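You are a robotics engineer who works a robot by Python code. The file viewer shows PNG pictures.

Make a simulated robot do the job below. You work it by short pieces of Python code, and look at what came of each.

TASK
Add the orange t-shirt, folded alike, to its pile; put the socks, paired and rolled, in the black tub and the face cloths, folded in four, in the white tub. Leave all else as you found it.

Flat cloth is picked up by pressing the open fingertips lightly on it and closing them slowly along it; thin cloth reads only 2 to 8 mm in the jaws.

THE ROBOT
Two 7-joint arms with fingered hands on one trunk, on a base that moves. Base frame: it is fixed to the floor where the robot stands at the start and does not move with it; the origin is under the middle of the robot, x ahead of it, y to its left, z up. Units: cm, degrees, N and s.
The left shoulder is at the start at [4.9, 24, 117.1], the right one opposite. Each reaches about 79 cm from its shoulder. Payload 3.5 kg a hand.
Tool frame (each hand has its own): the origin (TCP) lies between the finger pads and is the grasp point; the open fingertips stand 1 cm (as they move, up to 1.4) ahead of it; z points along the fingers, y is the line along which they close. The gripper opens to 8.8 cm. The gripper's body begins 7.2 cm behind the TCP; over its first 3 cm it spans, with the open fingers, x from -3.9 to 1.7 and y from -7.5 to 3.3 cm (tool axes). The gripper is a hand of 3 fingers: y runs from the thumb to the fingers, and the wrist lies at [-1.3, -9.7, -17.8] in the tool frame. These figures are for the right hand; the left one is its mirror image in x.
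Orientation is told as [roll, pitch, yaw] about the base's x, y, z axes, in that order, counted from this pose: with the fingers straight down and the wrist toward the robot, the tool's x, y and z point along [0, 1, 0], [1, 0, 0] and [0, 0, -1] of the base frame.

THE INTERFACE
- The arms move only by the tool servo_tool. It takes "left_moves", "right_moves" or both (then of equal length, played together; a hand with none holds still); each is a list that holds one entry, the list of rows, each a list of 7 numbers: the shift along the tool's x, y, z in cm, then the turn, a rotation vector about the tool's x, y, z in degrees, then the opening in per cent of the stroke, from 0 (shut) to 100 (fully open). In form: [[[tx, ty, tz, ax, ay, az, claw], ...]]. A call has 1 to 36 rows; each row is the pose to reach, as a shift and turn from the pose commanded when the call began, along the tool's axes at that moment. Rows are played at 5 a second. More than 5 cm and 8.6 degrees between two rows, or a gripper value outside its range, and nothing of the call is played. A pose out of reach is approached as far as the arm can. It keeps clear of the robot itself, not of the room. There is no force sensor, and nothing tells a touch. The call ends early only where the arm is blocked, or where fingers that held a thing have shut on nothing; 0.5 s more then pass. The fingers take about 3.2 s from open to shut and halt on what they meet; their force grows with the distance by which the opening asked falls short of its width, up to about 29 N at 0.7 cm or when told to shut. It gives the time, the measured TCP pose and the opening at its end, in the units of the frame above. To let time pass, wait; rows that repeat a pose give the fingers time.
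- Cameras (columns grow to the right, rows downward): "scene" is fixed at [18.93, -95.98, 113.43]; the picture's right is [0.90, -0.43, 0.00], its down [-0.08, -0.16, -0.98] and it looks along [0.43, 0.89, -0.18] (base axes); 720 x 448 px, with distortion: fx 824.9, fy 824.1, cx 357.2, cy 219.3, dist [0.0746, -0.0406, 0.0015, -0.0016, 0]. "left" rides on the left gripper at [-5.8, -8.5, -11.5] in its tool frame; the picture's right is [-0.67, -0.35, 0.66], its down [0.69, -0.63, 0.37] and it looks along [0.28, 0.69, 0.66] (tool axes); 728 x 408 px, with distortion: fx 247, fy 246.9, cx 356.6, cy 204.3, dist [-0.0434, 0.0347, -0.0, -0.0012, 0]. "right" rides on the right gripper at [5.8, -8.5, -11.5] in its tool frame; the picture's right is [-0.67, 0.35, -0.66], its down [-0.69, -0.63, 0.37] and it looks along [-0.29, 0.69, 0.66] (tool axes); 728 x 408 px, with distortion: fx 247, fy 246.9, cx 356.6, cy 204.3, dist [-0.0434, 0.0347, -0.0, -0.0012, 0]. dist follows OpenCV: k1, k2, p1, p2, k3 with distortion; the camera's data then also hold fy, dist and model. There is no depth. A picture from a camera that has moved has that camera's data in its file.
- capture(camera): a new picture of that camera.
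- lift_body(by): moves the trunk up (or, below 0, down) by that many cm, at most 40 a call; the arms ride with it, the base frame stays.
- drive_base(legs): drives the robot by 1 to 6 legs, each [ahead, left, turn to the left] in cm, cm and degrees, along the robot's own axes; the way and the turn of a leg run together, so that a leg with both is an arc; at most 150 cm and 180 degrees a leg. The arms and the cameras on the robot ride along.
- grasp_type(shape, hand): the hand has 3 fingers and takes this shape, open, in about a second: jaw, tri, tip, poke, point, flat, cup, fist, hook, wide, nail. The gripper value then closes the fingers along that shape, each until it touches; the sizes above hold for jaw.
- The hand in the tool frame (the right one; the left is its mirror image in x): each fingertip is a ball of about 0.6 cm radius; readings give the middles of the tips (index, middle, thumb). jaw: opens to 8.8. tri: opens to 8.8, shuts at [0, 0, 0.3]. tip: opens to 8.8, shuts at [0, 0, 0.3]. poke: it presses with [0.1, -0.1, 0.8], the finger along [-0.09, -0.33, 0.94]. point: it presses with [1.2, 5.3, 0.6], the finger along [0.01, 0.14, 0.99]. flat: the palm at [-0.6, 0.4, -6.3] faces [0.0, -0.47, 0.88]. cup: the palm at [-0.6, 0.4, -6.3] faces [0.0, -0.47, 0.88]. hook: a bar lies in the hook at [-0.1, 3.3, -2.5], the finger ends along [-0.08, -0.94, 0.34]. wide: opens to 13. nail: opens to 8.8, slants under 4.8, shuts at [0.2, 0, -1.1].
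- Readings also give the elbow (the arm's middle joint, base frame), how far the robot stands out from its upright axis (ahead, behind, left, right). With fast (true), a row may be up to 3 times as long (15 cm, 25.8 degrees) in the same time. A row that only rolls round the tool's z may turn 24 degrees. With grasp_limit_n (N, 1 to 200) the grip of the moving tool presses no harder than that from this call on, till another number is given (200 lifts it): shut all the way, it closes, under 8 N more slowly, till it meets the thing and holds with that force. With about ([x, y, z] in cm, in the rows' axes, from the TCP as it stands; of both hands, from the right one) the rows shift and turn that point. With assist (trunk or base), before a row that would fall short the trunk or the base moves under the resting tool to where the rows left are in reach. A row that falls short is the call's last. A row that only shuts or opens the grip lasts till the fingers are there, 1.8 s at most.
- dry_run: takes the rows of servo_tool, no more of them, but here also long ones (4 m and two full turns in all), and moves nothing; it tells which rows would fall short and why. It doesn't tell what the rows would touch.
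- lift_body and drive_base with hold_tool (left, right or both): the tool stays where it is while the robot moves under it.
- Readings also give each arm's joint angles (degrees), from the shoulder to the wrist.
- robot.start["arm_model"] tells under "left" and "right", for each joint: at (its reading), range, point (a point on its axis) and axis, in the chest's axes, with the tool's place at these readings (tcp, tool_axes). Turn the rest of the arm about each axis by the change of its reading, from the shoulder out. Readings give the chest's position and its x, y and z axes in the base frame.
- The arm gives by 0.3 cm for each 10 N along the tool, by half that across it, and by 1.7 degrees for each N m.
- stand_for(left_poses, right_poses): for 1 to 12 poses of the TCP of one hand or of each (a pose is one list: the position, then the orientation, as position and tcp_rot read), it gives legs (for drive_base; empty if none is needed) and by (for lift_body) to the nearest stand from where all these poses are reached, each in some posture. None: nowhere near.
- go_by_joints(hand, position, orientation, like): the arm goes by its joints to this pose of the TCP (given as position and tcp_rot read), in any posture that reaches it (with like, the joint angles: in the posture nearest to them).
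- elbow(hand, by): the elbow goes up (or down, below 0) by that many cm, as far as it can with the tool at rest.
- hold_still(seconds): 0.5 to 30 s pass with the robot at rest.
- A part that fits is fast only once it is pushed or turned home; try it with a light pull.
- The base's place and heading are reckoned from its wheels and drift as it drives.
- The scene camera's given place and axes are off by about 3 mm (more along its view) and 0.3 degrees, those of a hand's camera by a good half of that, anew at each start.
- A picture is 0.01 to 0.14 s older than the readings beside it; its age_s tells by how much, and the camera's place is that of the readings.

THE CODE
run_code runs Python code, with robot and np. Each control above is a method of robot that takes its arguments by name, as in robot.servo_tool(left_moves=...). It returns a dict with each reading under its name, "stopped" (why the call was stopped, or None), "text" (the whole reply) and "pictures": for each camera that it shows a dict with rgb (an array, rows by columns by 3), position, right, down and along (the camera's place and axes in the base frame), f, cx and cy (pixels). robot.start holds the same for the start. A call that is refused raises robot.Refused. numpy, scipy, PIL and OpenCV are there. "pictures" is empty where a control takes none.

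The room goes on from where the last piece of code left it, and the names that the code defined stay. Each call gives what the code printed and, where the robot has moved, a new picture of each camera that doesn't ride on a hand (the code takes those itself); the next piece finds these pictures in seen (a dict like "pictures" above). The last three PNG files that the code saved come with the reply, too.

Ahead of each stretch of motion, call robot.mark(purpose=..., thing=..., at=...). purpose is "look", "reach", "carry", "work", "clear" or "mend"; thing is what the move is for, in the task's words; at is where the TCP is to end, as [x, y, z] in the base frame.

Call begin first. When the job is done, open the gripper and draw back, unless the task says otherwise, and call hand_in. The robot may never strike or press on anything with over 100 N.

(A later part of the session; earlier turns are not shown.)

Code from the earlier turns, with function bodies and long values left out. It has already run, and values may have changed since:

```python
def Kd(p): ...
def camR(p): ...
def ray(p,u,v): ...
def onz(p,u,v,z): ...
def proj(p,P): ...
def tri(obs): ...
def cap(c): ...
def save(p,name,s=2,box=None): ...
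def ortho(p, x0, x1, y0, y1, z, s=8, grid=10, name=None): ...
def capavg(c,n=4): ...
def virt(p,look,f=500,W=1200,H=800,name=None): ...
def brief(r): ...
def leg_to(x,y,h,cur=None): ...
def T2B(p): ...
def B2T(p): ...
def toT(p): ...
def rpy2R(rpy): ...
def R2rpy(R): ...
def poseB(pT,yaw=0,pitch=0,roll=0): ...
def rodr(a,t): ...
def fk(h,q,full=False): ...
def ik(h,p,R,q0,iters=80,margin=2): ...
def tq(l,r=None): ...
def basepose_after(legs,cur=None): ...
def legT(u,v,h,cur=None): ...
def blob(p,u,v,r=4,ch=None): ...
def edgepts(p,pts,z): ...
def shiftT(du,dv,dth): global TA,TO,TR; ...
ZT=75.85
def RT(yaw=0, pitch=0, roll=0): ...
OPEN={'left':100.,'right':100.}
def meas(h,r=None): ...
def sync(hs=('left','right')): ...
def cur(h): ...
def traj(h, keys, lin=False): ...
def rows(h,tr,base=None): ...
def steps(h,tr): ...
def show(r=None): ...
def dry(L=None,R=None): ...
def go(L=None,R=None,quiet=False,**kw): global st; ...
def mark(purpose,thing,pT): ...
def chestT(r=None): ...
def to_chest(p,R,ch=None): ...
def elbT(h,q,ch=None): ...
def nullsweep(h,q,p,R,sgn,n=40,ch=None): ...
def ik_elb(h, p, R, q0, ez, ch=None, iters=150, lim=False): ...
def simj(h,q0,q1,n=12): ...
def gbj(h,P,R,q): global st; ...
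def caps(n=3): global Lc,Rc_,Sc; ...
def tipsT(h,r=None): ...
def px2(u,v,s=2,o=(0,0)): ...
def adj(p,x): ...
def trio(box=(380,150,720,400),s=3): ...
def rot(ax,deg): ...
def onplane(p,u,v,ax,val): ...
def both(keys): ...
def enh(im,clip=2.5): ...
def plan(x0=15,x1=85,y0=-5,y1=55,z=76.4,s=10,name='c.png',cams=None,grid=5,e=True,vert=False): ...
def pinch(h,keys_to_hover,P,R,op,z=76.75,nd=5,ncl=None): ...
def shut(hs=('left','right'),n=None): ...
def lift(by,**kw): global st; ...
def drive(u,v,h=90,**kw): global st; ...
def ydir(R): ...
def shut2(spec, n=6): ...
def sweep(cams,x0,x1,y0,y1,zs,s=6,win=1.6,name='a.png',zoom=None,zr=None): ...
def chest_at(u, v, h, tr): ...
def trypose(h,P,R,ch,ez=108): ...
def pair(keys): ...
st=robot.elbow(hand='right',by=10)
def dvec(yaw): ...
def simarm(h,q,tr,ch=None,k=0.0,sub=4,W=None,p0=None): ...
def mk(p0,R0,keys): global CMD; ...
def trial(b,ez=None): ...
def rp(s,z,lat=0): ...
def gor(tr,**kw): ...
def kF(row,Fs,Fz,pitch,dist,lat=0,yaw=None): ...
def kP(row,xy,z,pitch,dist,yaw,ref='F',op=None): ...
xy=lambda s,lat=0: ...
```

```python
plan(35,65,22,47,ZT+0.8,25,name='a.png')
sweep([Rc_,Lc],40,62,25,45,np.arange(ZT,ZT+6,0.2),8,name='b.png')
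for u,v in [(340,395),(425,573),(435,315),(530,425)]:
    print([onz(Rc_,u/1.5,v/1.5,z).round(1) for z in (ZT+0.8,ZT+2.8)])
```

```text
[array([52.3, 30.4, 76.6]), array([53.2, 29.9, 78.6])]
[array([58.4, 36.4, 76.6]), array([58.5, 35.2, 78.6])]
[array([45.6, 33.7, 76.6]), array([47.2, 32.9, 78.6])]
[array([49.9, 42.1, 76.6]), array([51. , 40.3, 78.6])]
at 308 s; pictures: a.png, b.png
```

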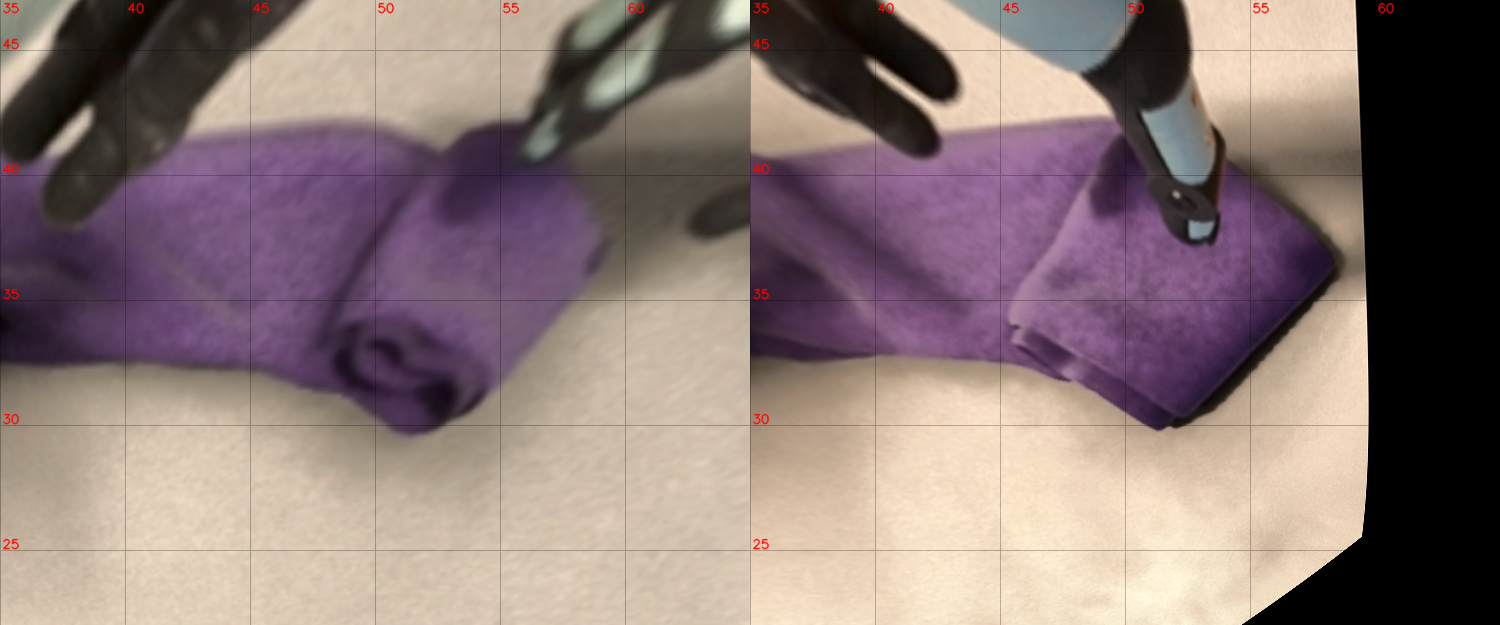

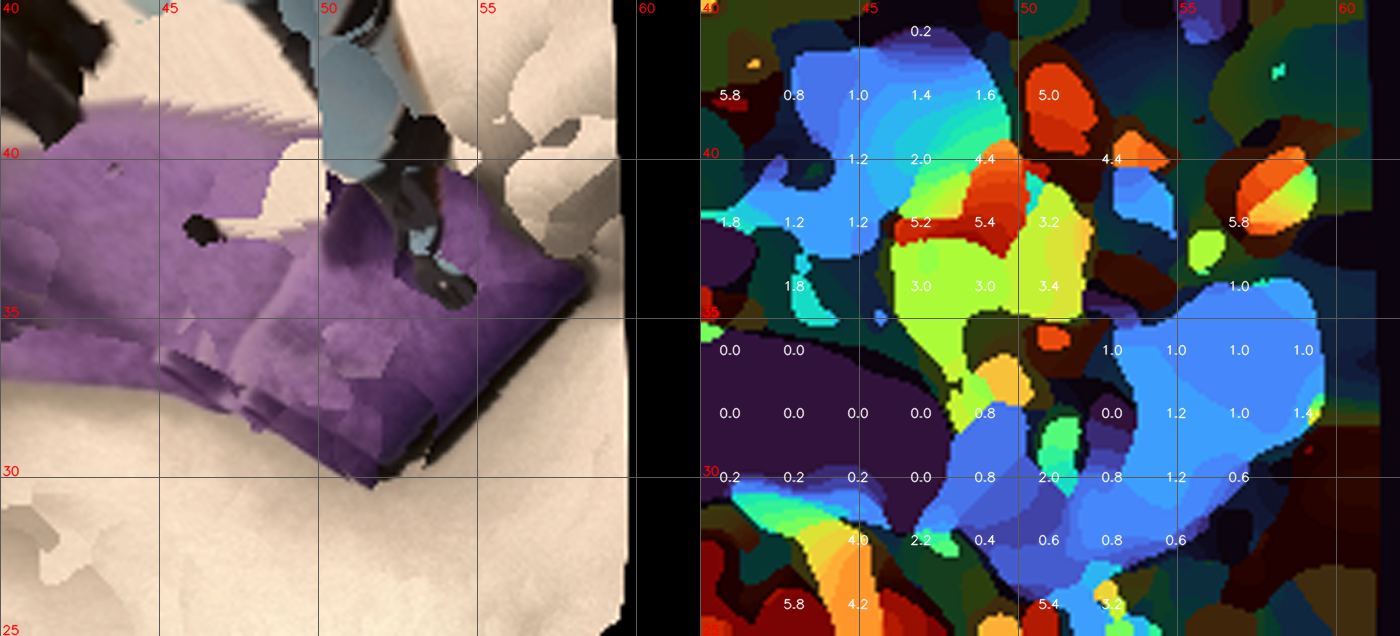

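```python
RO=np.array([55.3,33.2,0]); RY=52
mark('reach','socks',rp(2,77.5))
R=traj('right',[kP(4,xy(4.2),5.6,18,5.8,53),kP(7,xy(4.2),2.4,17,5.7,53),kP(14,xy(4.1),1.9,23,2.7,53,op=0)])
L=traj('left',[(10,[23,18,93],RT(-50,-5),45)]); L=L+[L[-1]]*4
o=simarm('right',st['right_joint angles'],R); print(o[-1])
go(L,R,grasp_limit_n=12)
caps(3); save(Sc,'c.png',6,(500,220,660,340))
mark('work','socks',[43,37,79.5])
gor(traj('right',[kP(4,[51.2,35.9],4.6,-6,2.7,58,op=0),kP(8,[48.2,36.7],6.4,-32,2.7,70,op=0),kP(11,[45.2,37],5.2,-48,2.7,82,op=0),kP(14,[42.4,37],2.5,-54,2.7,90,op=0)]))
caps(3); trio((470,220,630,340),6)
```

```text
(array([ 23.30559251,  68.14123884, -26.65911381, 100.75923783,
       102.09963018, -26.781722  , -27.82252582]), array([82.45993024,  3.27190678, 96.40929927]), np.float64(2.7563109115192178e-08), array([66.58643197, 26.36775928, 90.08243666]))
left T [22.94 17.98 92.96] err [-0.06 -0.02 -0.04] rot err 0.1 w 3.86 elb [ -9.   2. 104.] q [77, 51, -50, 122, 102, -90, 47]
right T [53.09 34.88 77.69] err [-0.07 -0.03  0.19] rot err 0.2 w 0.22 elb [82.  3. 97.] q [23, 68, -26, 101, 102, -27, -27]
t 310.9 base [ 36.7 -24. ] 102.8 chest [ 35.8 -20.3 109. ] bow 12.3 [-17.1, 28.4]
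steps (np.float64(1.4), np.float64(7.4)) lowest elbow [82.  5. 99.] max err 0.00 qend [  85.   32.  -73.   58.  111. -116.    5.]
left T [22.8  17.97 92.98] err [-0.2  -0.03 -0.02] rot err 0.2 w 3.86 elb [ -9.   2. 104.] q [77, 51, -50, 122, 102, -90, 47]
right T [42.77 37.02 79.63] err [-0.18  0.02  0.01] rot err 0.2 w 0.11 elb [ 56.  20. 103.] q [85, 33, -73, 60, 111, -117, 7]
t 314.4 base [ 36.7 -24. ] 102.8 chest [ 35.6 -20.1 109. ] bow 12.4 [-17.1, 28.4]
at 314 s; pictures: scene, c.png, a.png, b.png
```

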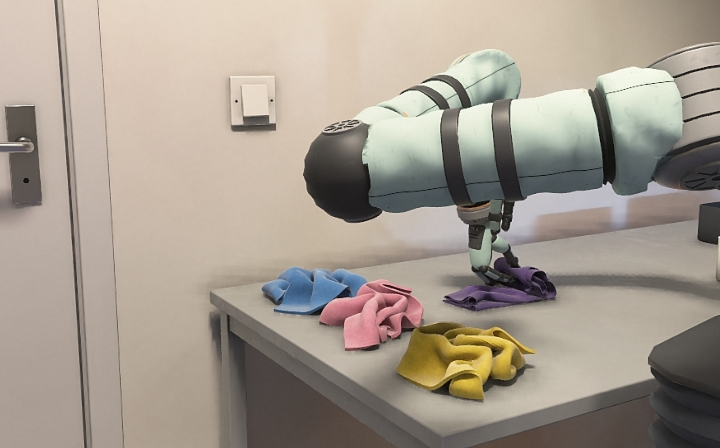

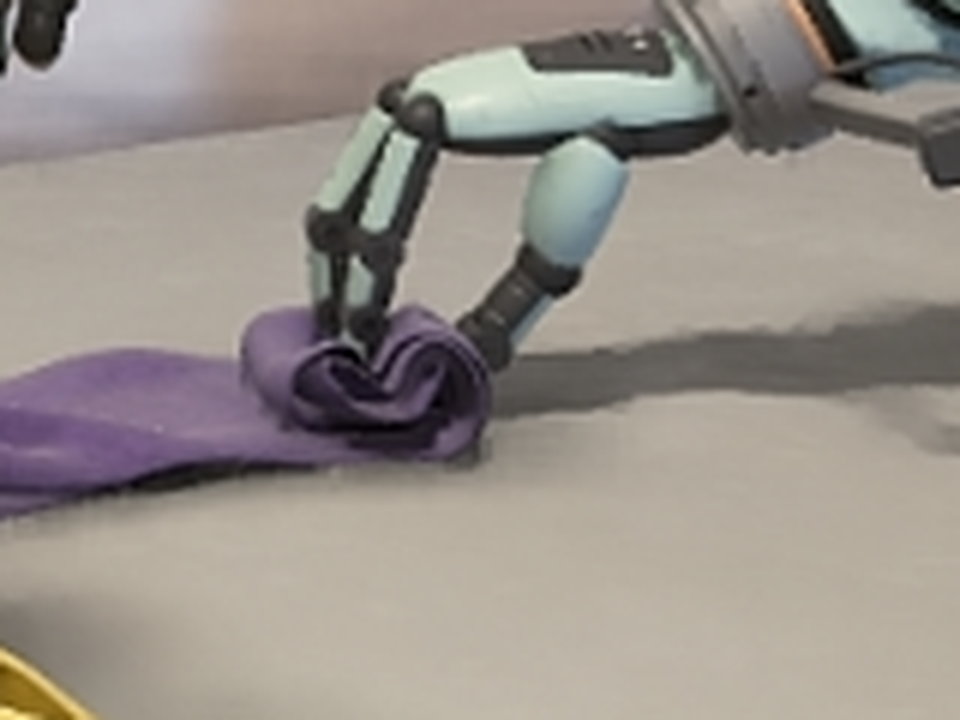

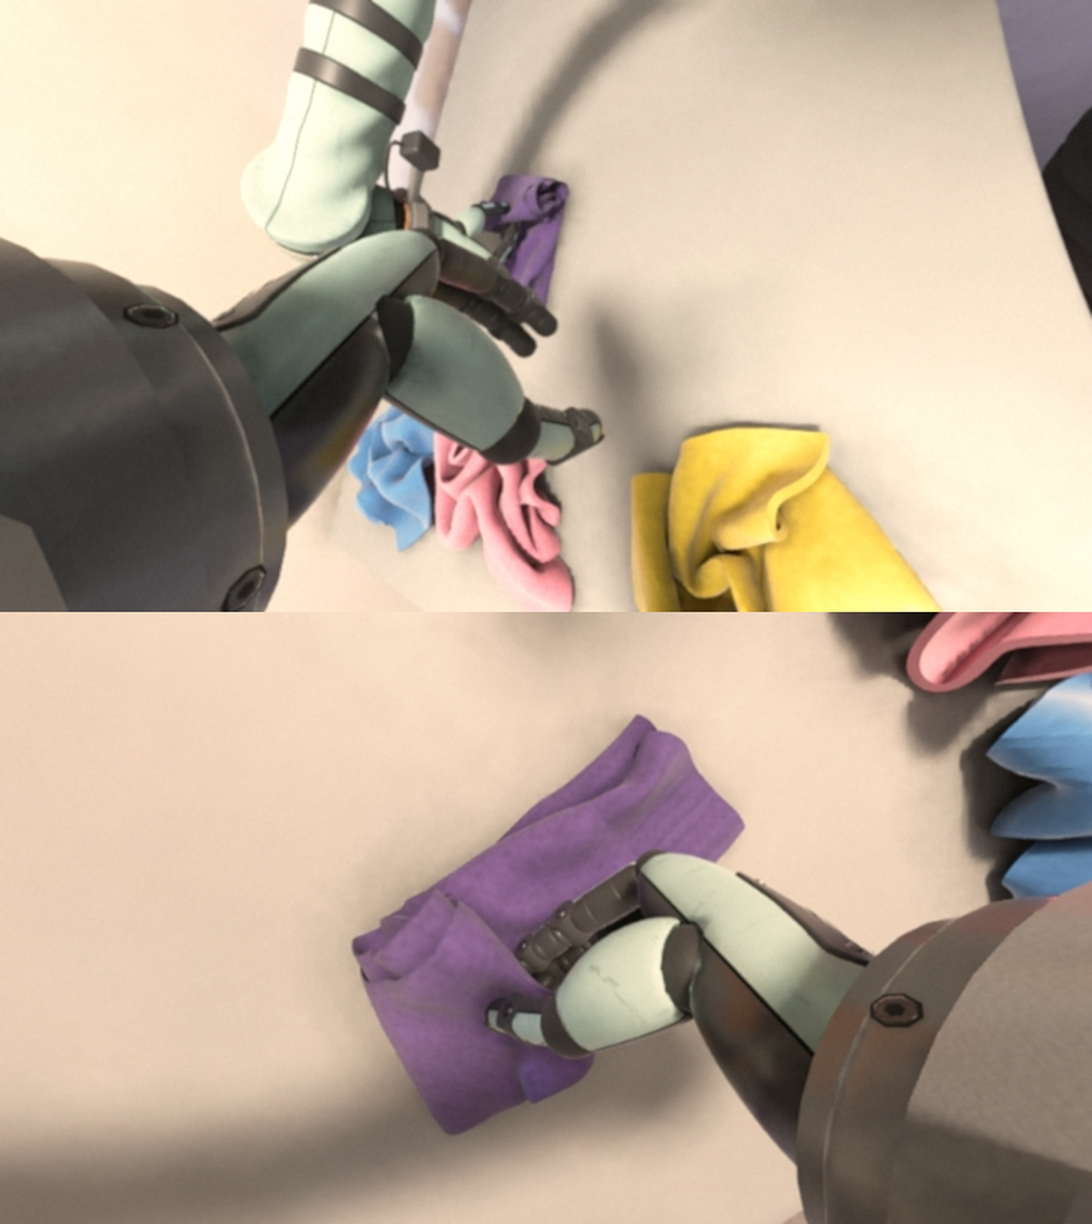

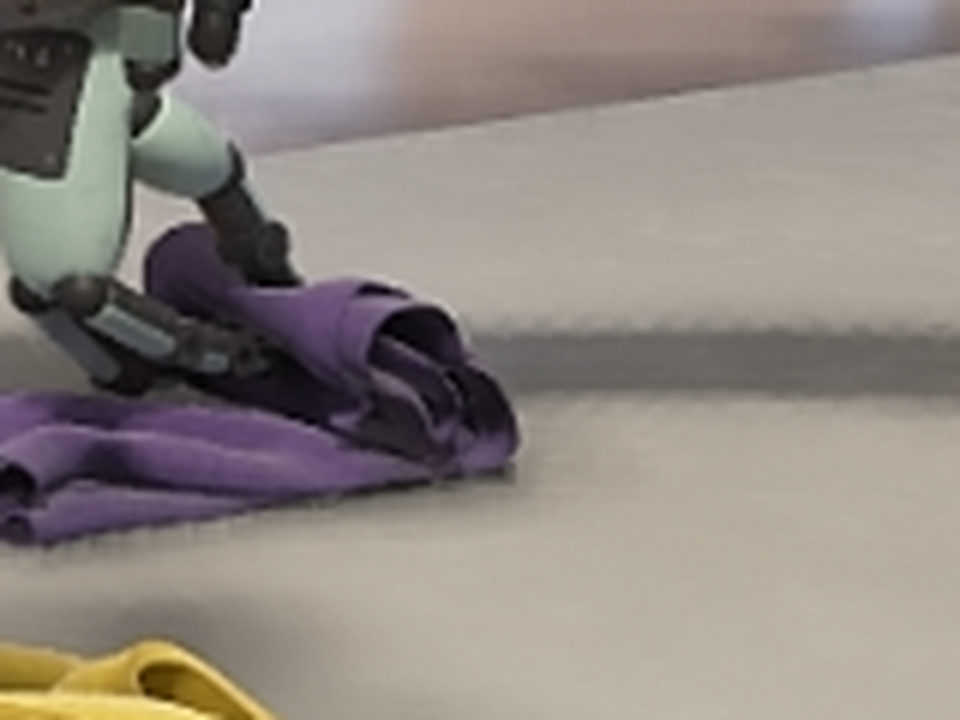

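```python
plan(25,58,24,47,ZT+0.8,24,name='a.png',cams=(Rc_,Lc))
save(Lc,'b.png',8,(310,90,420,190))
print(tipsT('right').round(1), st['right_fingertips'])
```

```text
[[42.7 36.5 78.8]
 [42.7 37.9 79.2]
 [43.7 37.  80.5]] [[0.54, 0.68, 0.44], [-0.86, 0.42, 0.23], [0.05, -1.23, 0.29]]
at 314 s; pictures: a.png, b.png
```

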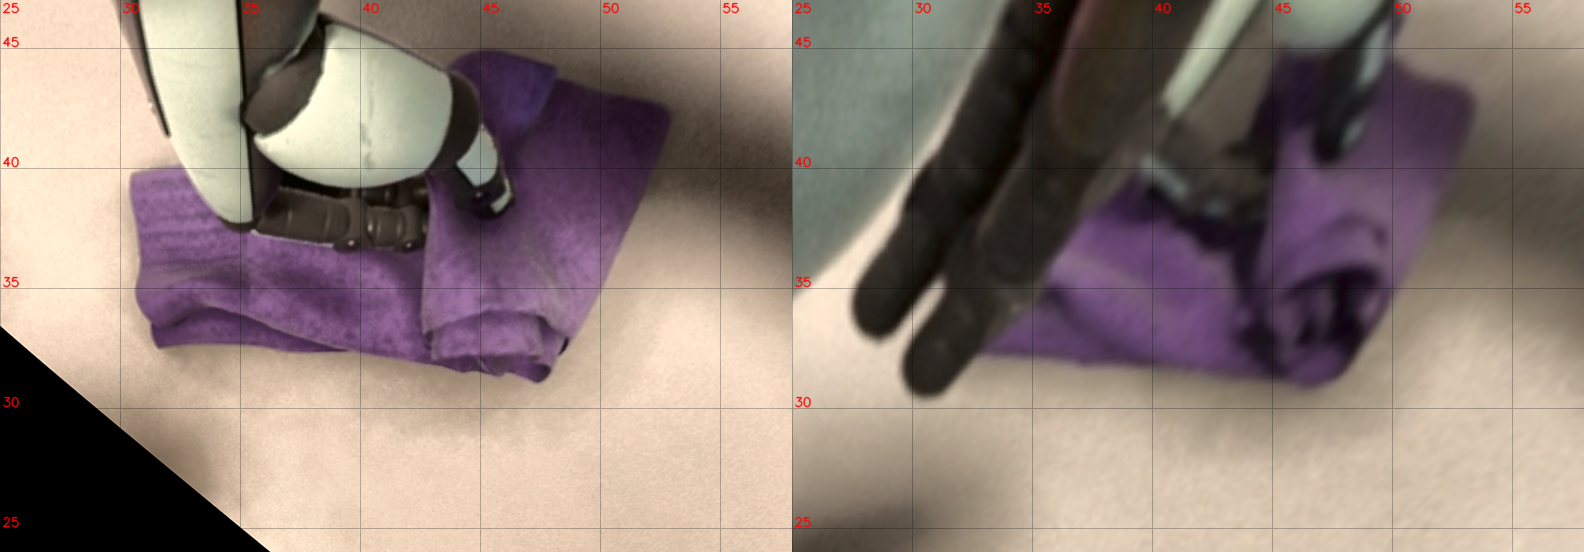

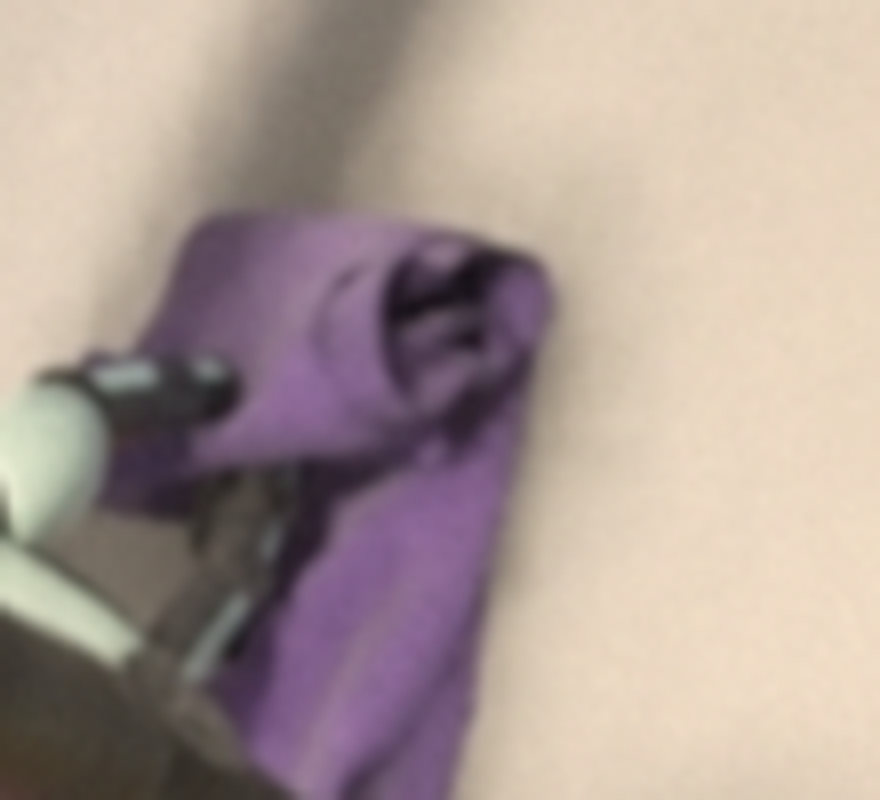

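```python
RO=np.array([43.8,37.0,0]); RY=90
gor(traj('right',[kP(2,xy(1.0),4.1,-52,2.0,90,'T',op=0),kP(5,xy(1.7),3.8,-32,3.4,90,'T'),kP(9,xy(2.2),2.6,-3,5.4,90,'T')]))
caps(3); save(Sc,'c.png',6,(460,220,620,340))
gor(traj('right',[kP(2,xy(2.2),4.6,-2,5.6,89,'T'),kP(6,xy(-4.5),7.5,8,6.6,84,'T')]))
caps(3); save(Sc,'b.png',6,(460,220,620,340)); plan(25,58,24,47,ZT+0.8,24,name='a.png',cams=(Rc_,Lc))
```

```text
steps (np.float64(0.5), np.float64(7.3)) lowest elbow [67. 17. 97.] max err 0.00 qend [ 63.  45. -45.  75. 112. -79. -25.]
left T [22.86 17.97 92.99] err [-0.14 -0.03 -0.01] rot err 0.1 w 3.86 elb [ -9.   2. 104.] q [77, 51, -50, 122, 102, -90, 47]
right T [38.83 37.02 78.62] err [-0.06  0.02  0.01] rot err 0.3 w 4.17 elb [67. 17. 97.] q [63, 46, -45, 76, 111, -80, -24]
t 316.7 base [ 36.7 -24. ] 102.8 chest [ 35.7 -20.2 109. ] bow 12.4 [-17.1, 28.4]
steps (np.float64(2.6), np.float64(2.8)) lowest elbow [67. 17. 98.] max err 0.00 qend [ 55.  57. -34.  83. 122. -76. -28.]
left T [22.86 18.02 92.95] err [-0.14  0.02 -0.05] rot err 0.1 w 3.86 elb [ -9.   2. 104.] q [77, 51, -50, 122, 102, -90, 47]
right T [44.96 37.39 84.05] err [-0.13  0.05 -0.06] rot err 0.2 w 5.24 elb [74. 14. 98.] q [54, 57, -33, 84, 121, -76, -27]
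t 318.5 base [ 36.7 -24.1] 102.8 chest [ 35.7 -20.1 109. ] bow 12.4 [-17.1, 28.4]
at 319 s; pictures: scene, c.png, b.png, a.png
```

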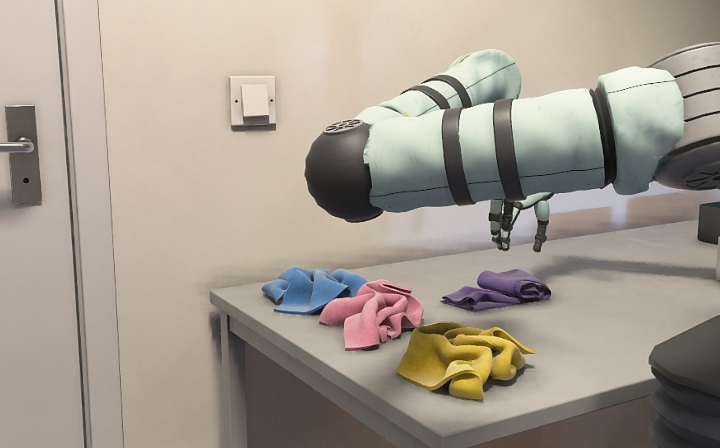

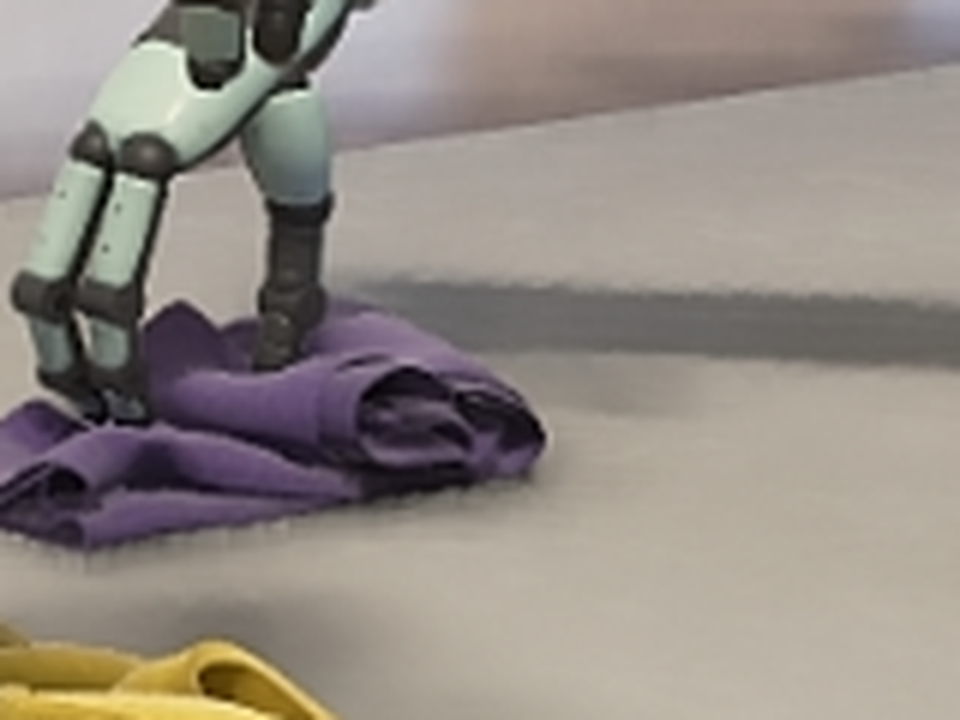

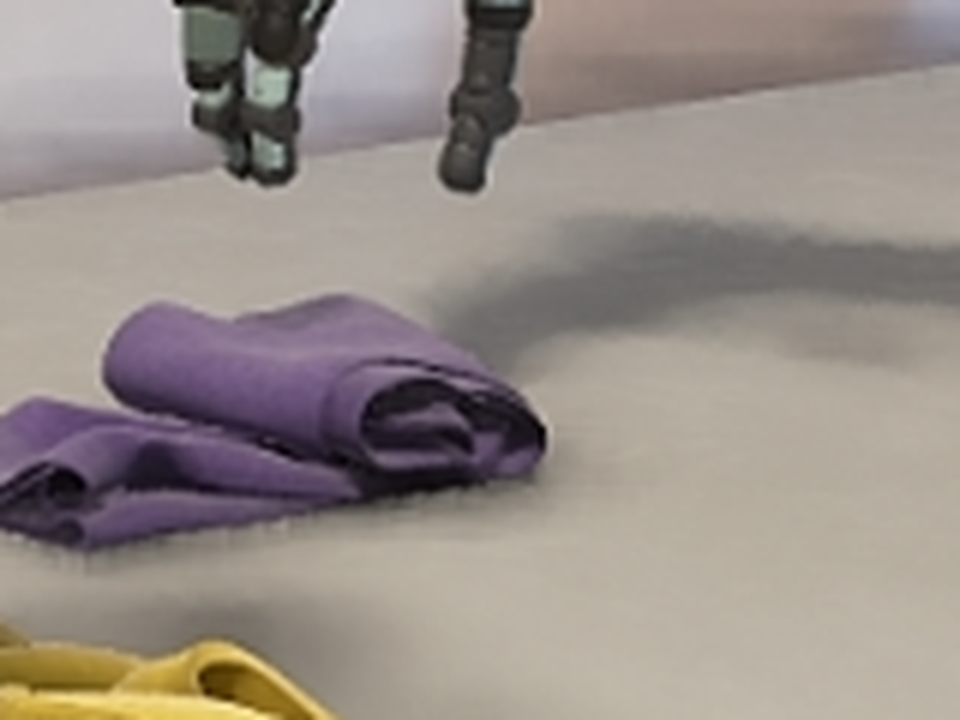

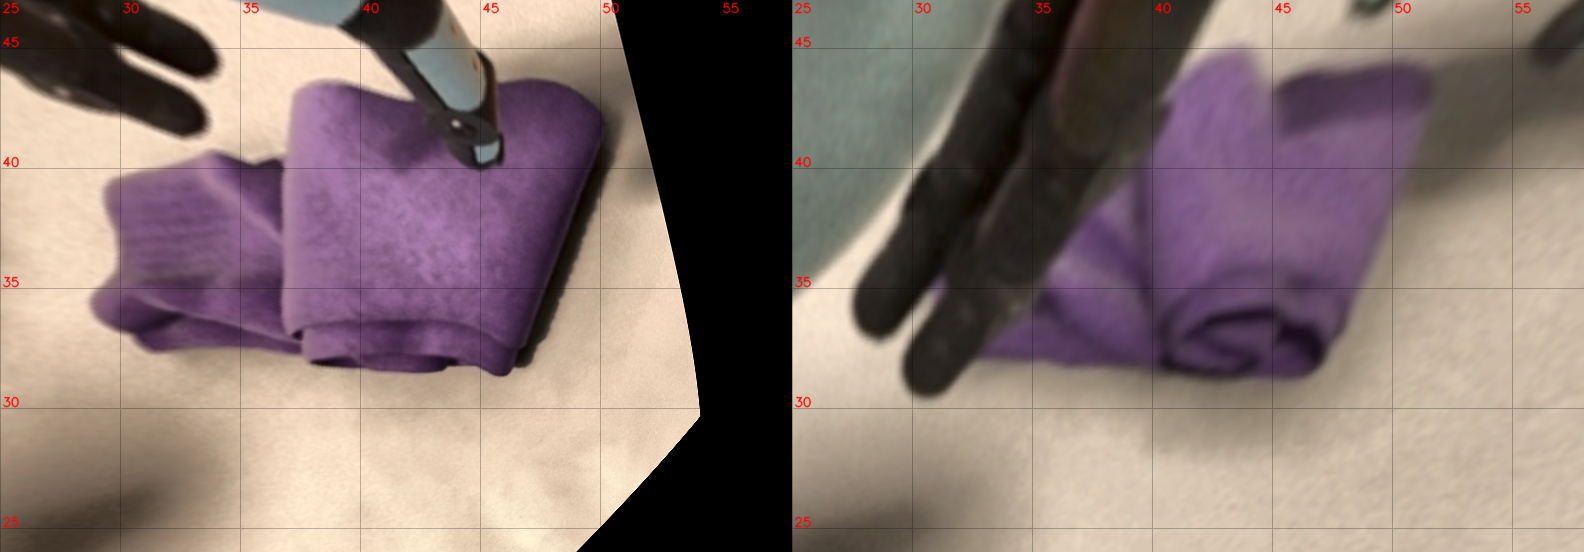

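```python
RO=np.array([48.3,36.8,0]); RY=78
mark('reach','socks',rp(2,77.5))
R1=traj('right',[kP(4,xy(4.4),5.8,16,5.9,79),kP(7,xy(4.4),2.4,16,5.8,79),kP(14,xy(4.3),1.9,22,2.7,79,op=0)])
R2=mk(R1[-1][0],R1[-1][1],[kP(4,[43.0,37.6],5,-6,2.4,82,op=0),kP(8,[39.4,37.3],7.4,-30,2.4,88,op=0),kP(12,[35.4,36.6],5.8,-46,2.4,94,op=0),kP(15,[32.4,36.2],2.9,-50,2.4,97,op=0)])
o=simarm('right',st['right_joint angles'],R1+R2)
for i in (6,13,20,25,28): print(o[i][0].round(0),o[i][1].round(0),o[i][2].round(2))
q=dry(None,R1+R2)
if 'every row is in reach' in q['text']:
    go(None,R1,grasp_limit_n=12)
    caps(3); save(Sc,'c.png',6,(450,220,610,340))
    mark('work','socks',[33,36.2,79.5])
    go(None,[(p,r,0) for p,r,_ in R2])
    caps(3); save(Sc,'b.png',6,(420,220,580,340)); plan(20,53,24,47,ZT+0.8,24,name='a.png',cams=(Rc_,Lc))
```

```text
[ 42.  53. -27.  81. 120. -66. -41.] [75. 10. 93.] 0.0
[ 41.  49. -24.  78. 123. -65. -47.] [74. 10. 92.] 0.0
[ 78.  47. -56.  75. 113. -98.  -2.] [ 65.  20. 103.] 0.0
[  89.   27.  -70.   56.  114. -114.    3.] [ 53.  20. 105.] 0.0
[  90.   16.  -72.   43.  109. -112.   -3.] [ 48.  19. 103.] 0.0
right (np.float64(1.5), np.float64(7.0)) 29
every row is in reach
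right fingertips at the last pose, as now bent (base frame): [[92.0, 10.8, 77.1], [91.8, 12.2, 77.2], [96.1, 12.0, 82.3]]
left T [22.89 17.98 92.98] err [-0.11 -0.02 -0.02] rot err 0.1 w 3.86 elb [ -9.   1. 104.] q [77, 51, -50, 122, 102, -90, 47]
right T [45.41 37.44 77.6 ] err [-0.03  0.    0.08] rot err 0.1 w 1.68 elb [74. 10. 92.] q [41, 50, -25, 79, 124, -64, -47]
t 321.8 base [ 36.7 -24.1] 102.8 chest [ 35.8 -20.2 109.1] bow 12.3 [-17.1, 28.4]
left T [22.79 17.96 92.98] err [-0.21 -0.04 -0.02] rot err 0.2 w 3.86 elb [ -9.   1. 104.] q [77, 51, -50, 122, 102, -90, 47]
right T [32.72 36.27 79.87] err [-0.21  0.01  0.01] rot err 0.4 w 0.95 elb [ 48.  19. 104.] q [90, 17, -72, 44, 109, -112, -2]
t 325.4 base [ 36.7 -24. ] 102.8 chest [ 35.6 -20.2 109.1] bow 12.4 [-17.1, 28.4]
at 325 s; pictures: scene, c.png, b.png, a.png
```

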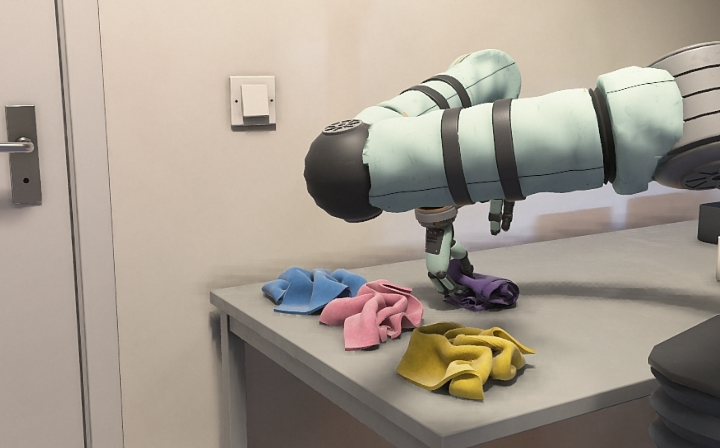

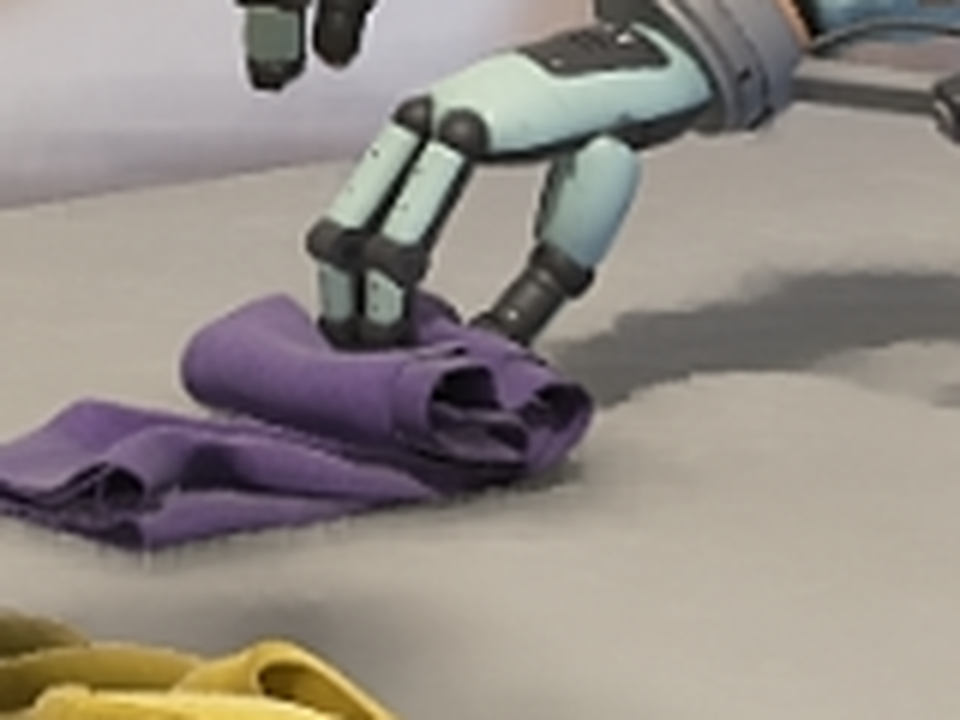

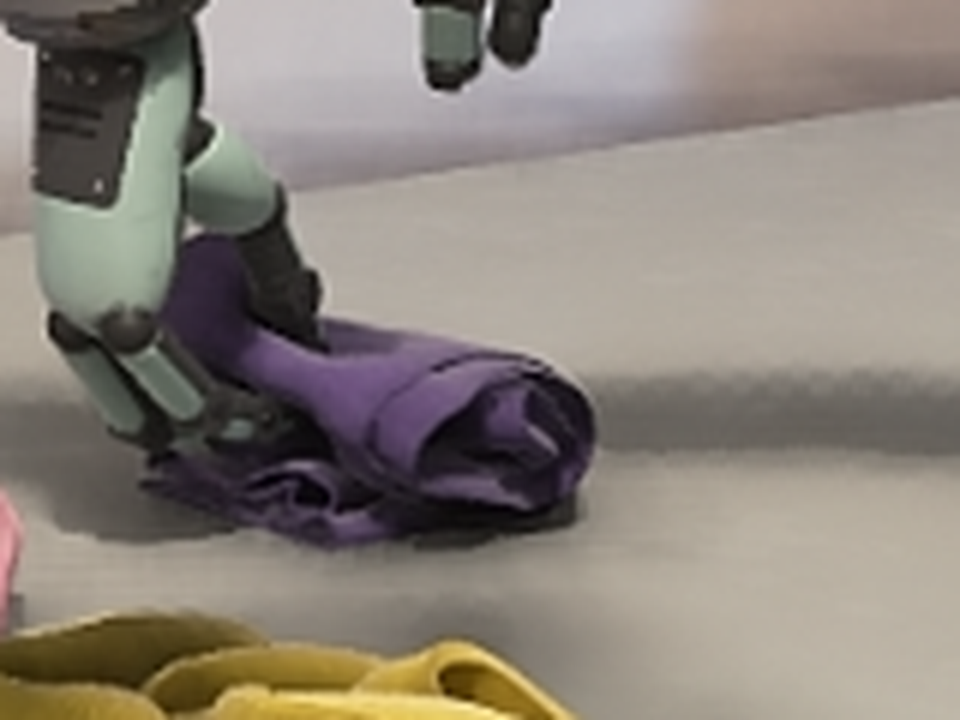

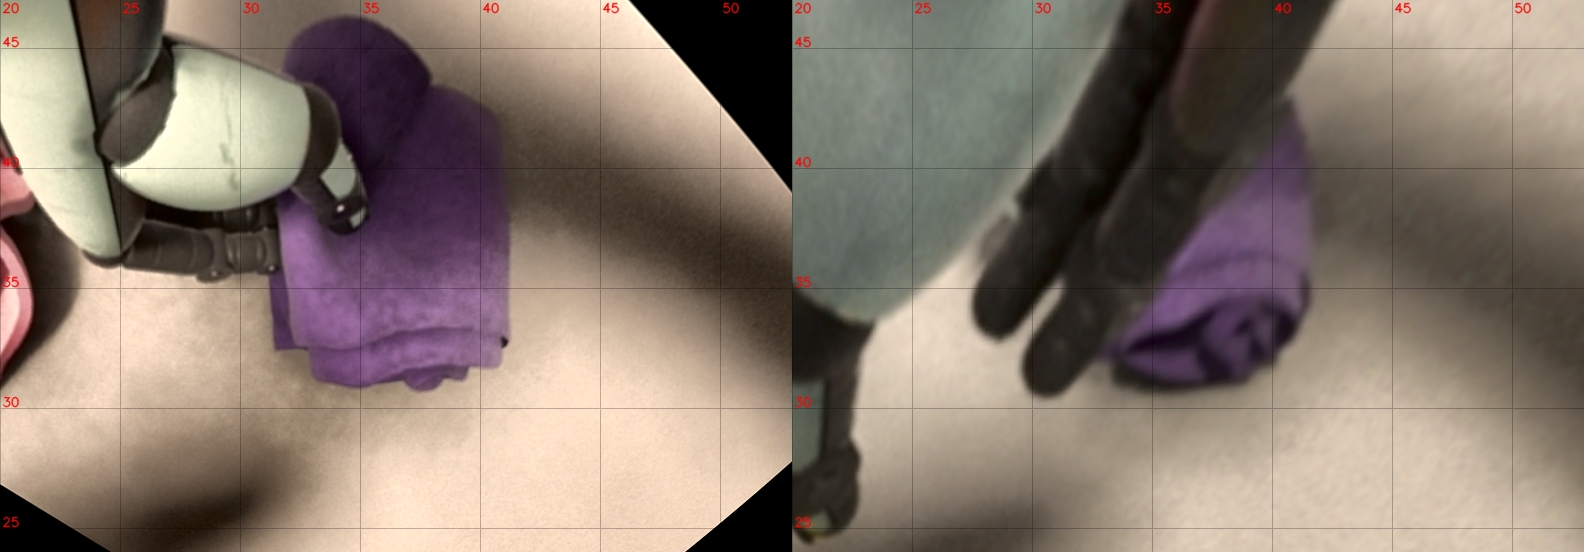

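```python
RO=np.array([33.9,36.4,0]); RY=95
gor(traj('right',[kP(3,xy(0.7),4.3,-32,3.5,95,'T'),kP(7,xy(1.0),3.1,-4,5.6,94,'T'),kP(9,xy(1.0),5.6,-2,6.4,93,'T'),kP(15,xy(-6.8),8,0,9.9,90,'T')]))
caps(3); save(Sc,'b.png',6,(420,220,580,340)); plan(20,53,24,47,ZT+0.8,24,name='a.png',cams=(Rc_,Lc)); save(Rc_,'c.png',2)
```

```text
steps (np.float64(1.8), np.float64(7.0)) lowest elbow [60. 19. 98.] max err 0.00 qend [ 69.  45. -45.  77. 115. -81. -19.]
left T [22.86 17.99 92.97] err [-0.14 -0.01 -0.03] rot err 0.1 w 3.86 elb [ -9.   1. 104.] q [77, 51, -50, 122, 102, -90, 47]
right T [35.6  37.   84.12] err [-0.12  0.01 -0.03] rot err 0.4 w 8.65 elb [ 66.  18. 100.] q [69, 46, -45, 77, 116, -81, -19]
t 328.9 base [ 36.7 -24.1] 102.8 chest [ 35.7 -20.2 109. ] bow 12.4 [-17.1, 28.4]
at 329 s; pictures: scene, b.png, a.png, c.png
```

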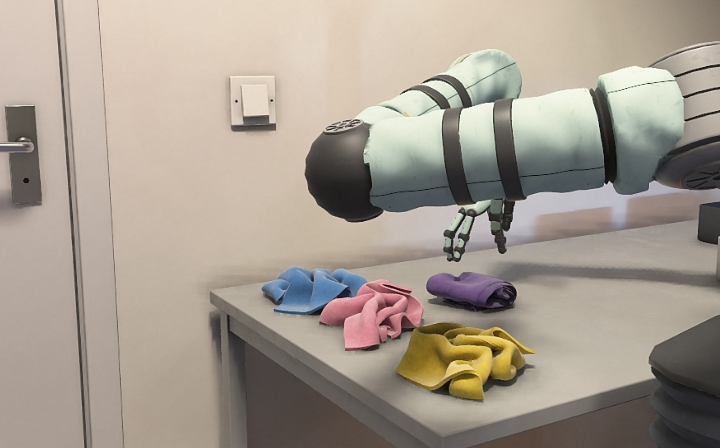

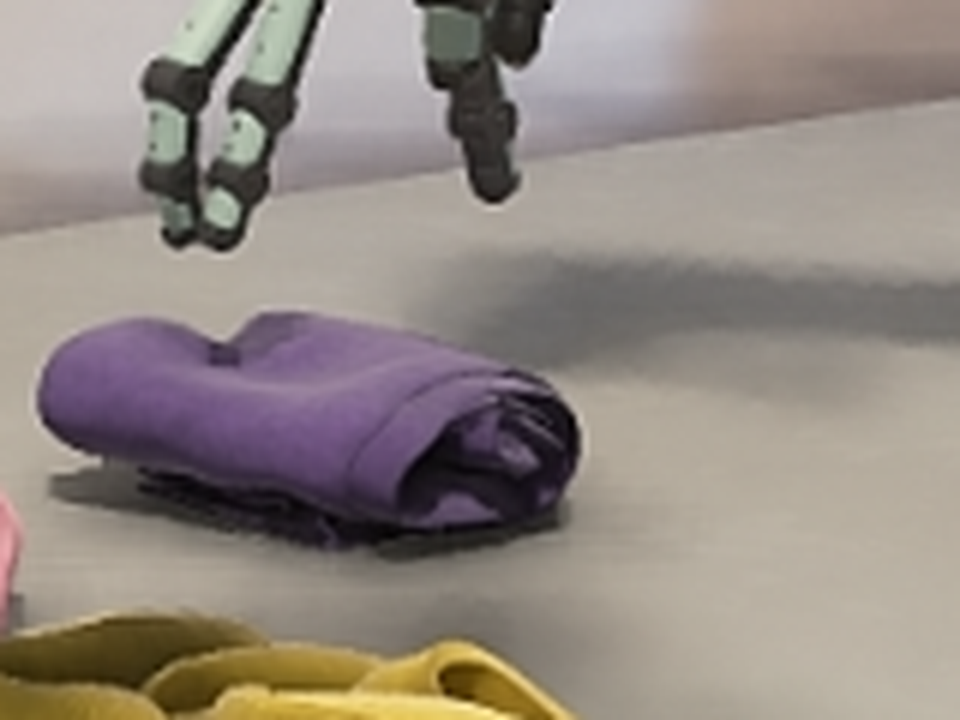

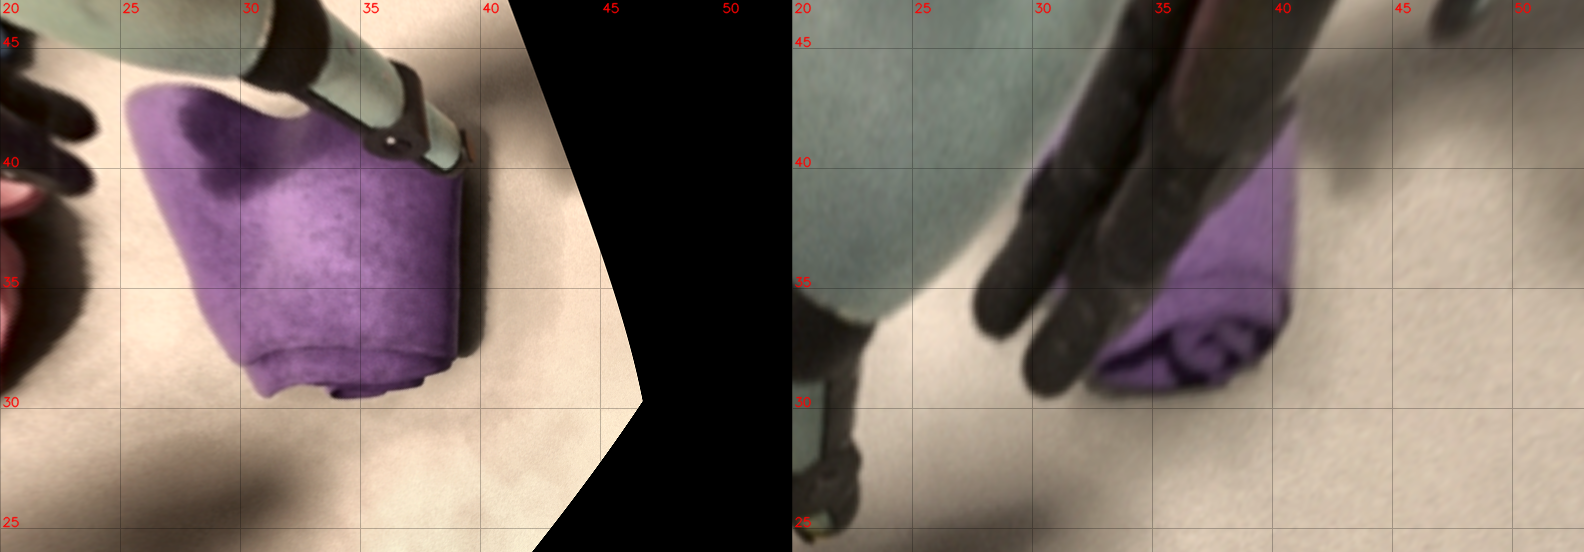

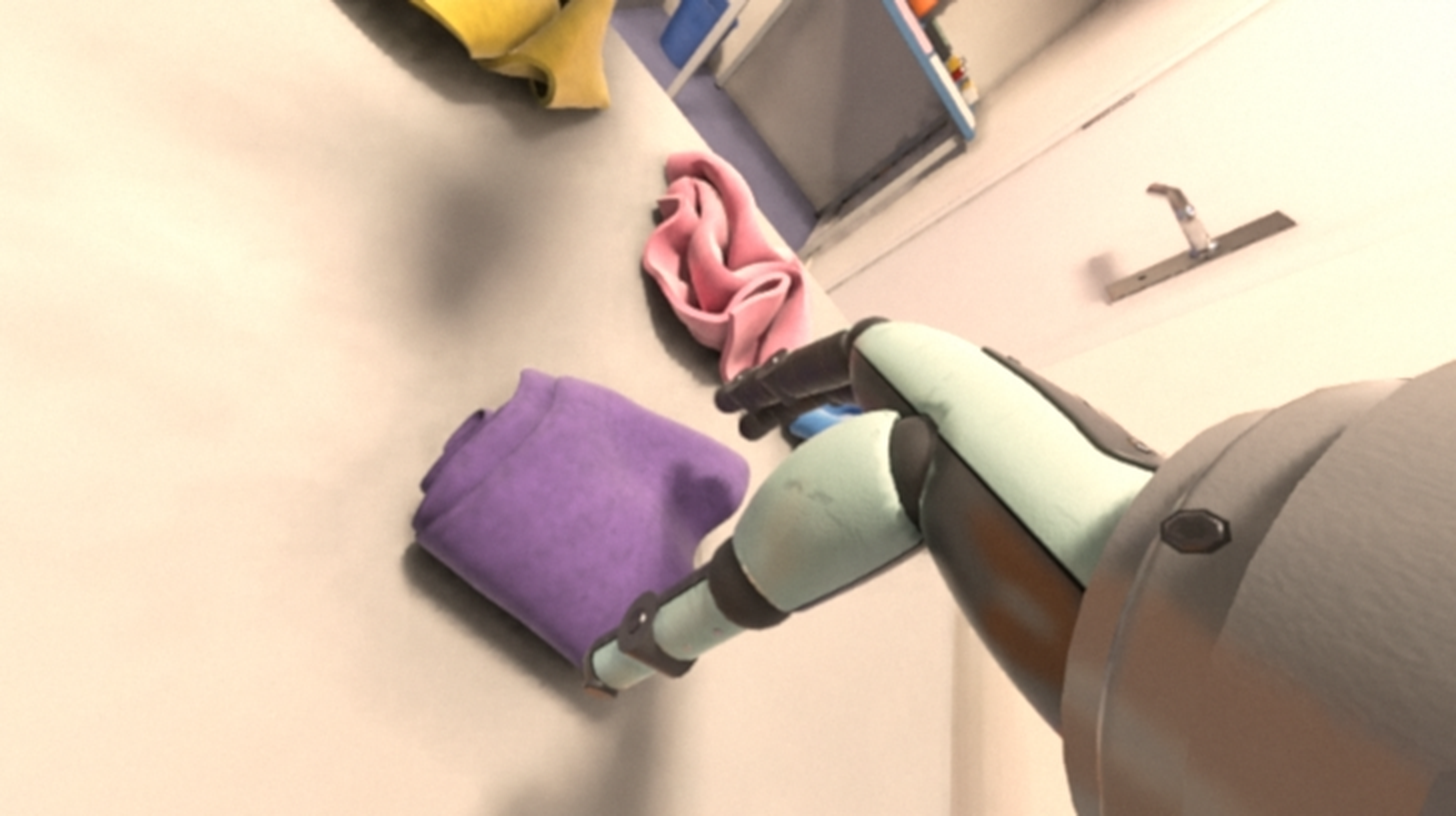

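```python
mark('reach','socks',[35,36.2,77.2])
st=robot.grasp_type(shape='wide',hand='right'); sync(); OPEN['right']=100; print(st['right_fingertips'],st['right_grip_width'])
gor(traj('right',[(3,[35.1,36.3,80.2],RT(96,0),96),(6,[35.1,36.2,77.1],RT(96,0),92)]))
print(st['right_fingertips'])
gor(traj('right',[(9,[35.1,36.2,77.1],RT(96,0),30)]),grasp_limit_n=10)
print(st['right_fingertips'])
caps(3); save(Sc,'b.png',6,(420,220,580,340)); save(Rc_,'c.png',2); save(Lc,'a.png',2)
```

```text
[[0.5, 7.01, -1.15], [-0.97, 6.93, -1.0], [0.0, -7.11, -1.29]] 12.8
steps (np.float64(1.5), np.float64(1.9)) lowest elbow [64. 17. 96.] max err 0.00 qend [ 64.  39. -46.  69. 113. -79. -32.]
left T [22.84 17.98 92.98] err [-0.01  0.    0.01] rot err 0.0 w 3.86 elb [ -9.   2. 104.] q [77, 51, -50, 122, 102, -90, 47]
right T [35.11 36.22 77.06] err [ 0.01  0.02 -0.04] rot err 0.4 w 12.24 elb [64. 17. 96.] q [64, 40, -45, 71, 113, -79, -31]
t 331.5 base [ 36.7 -24. ] 102.8 chest [ 35.7 -20.1 109. ] bow 12.4 [-17.1, 28.4]
[[0.55, 6.47, -0.78], [-0.88, 6.62, -0.74], [-0.02, -6.54, -0.84]]
steps (np.float64(0.0), np.float64(0.0)) lowest elbow [64. 17. 96.] max err 0.00 qend [ 64.  39. -45.  69. 113. -79. -32.]
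left T [22.84 17.98 92.98] err [-0.01  0.    0.01] rot err 0.0 w 3.86 elb [ -9.   2. 104.] q [77, 51, -50, 122, 102, -90, 47]
right T [35.11 36.22 77.11] err [0.01 0.02 0.01] rot err 0.4 w 7.48 elb [64. 17. 96.] q [64, 40, -45, 71, 113, -79, -31]
t 335.6 base [ 36.7 -24.1] 102.8 chest [ 35.7 -20.2 109. ] bow 12.4 [-17.1, 28.4]
[[0.38, 3.05, 0.55], [-0.93, 3.84, 0.37], [-0.08, -2.98, 0.53]]
at 336 s; pictures: scene, b.png, c.png, a.png
```

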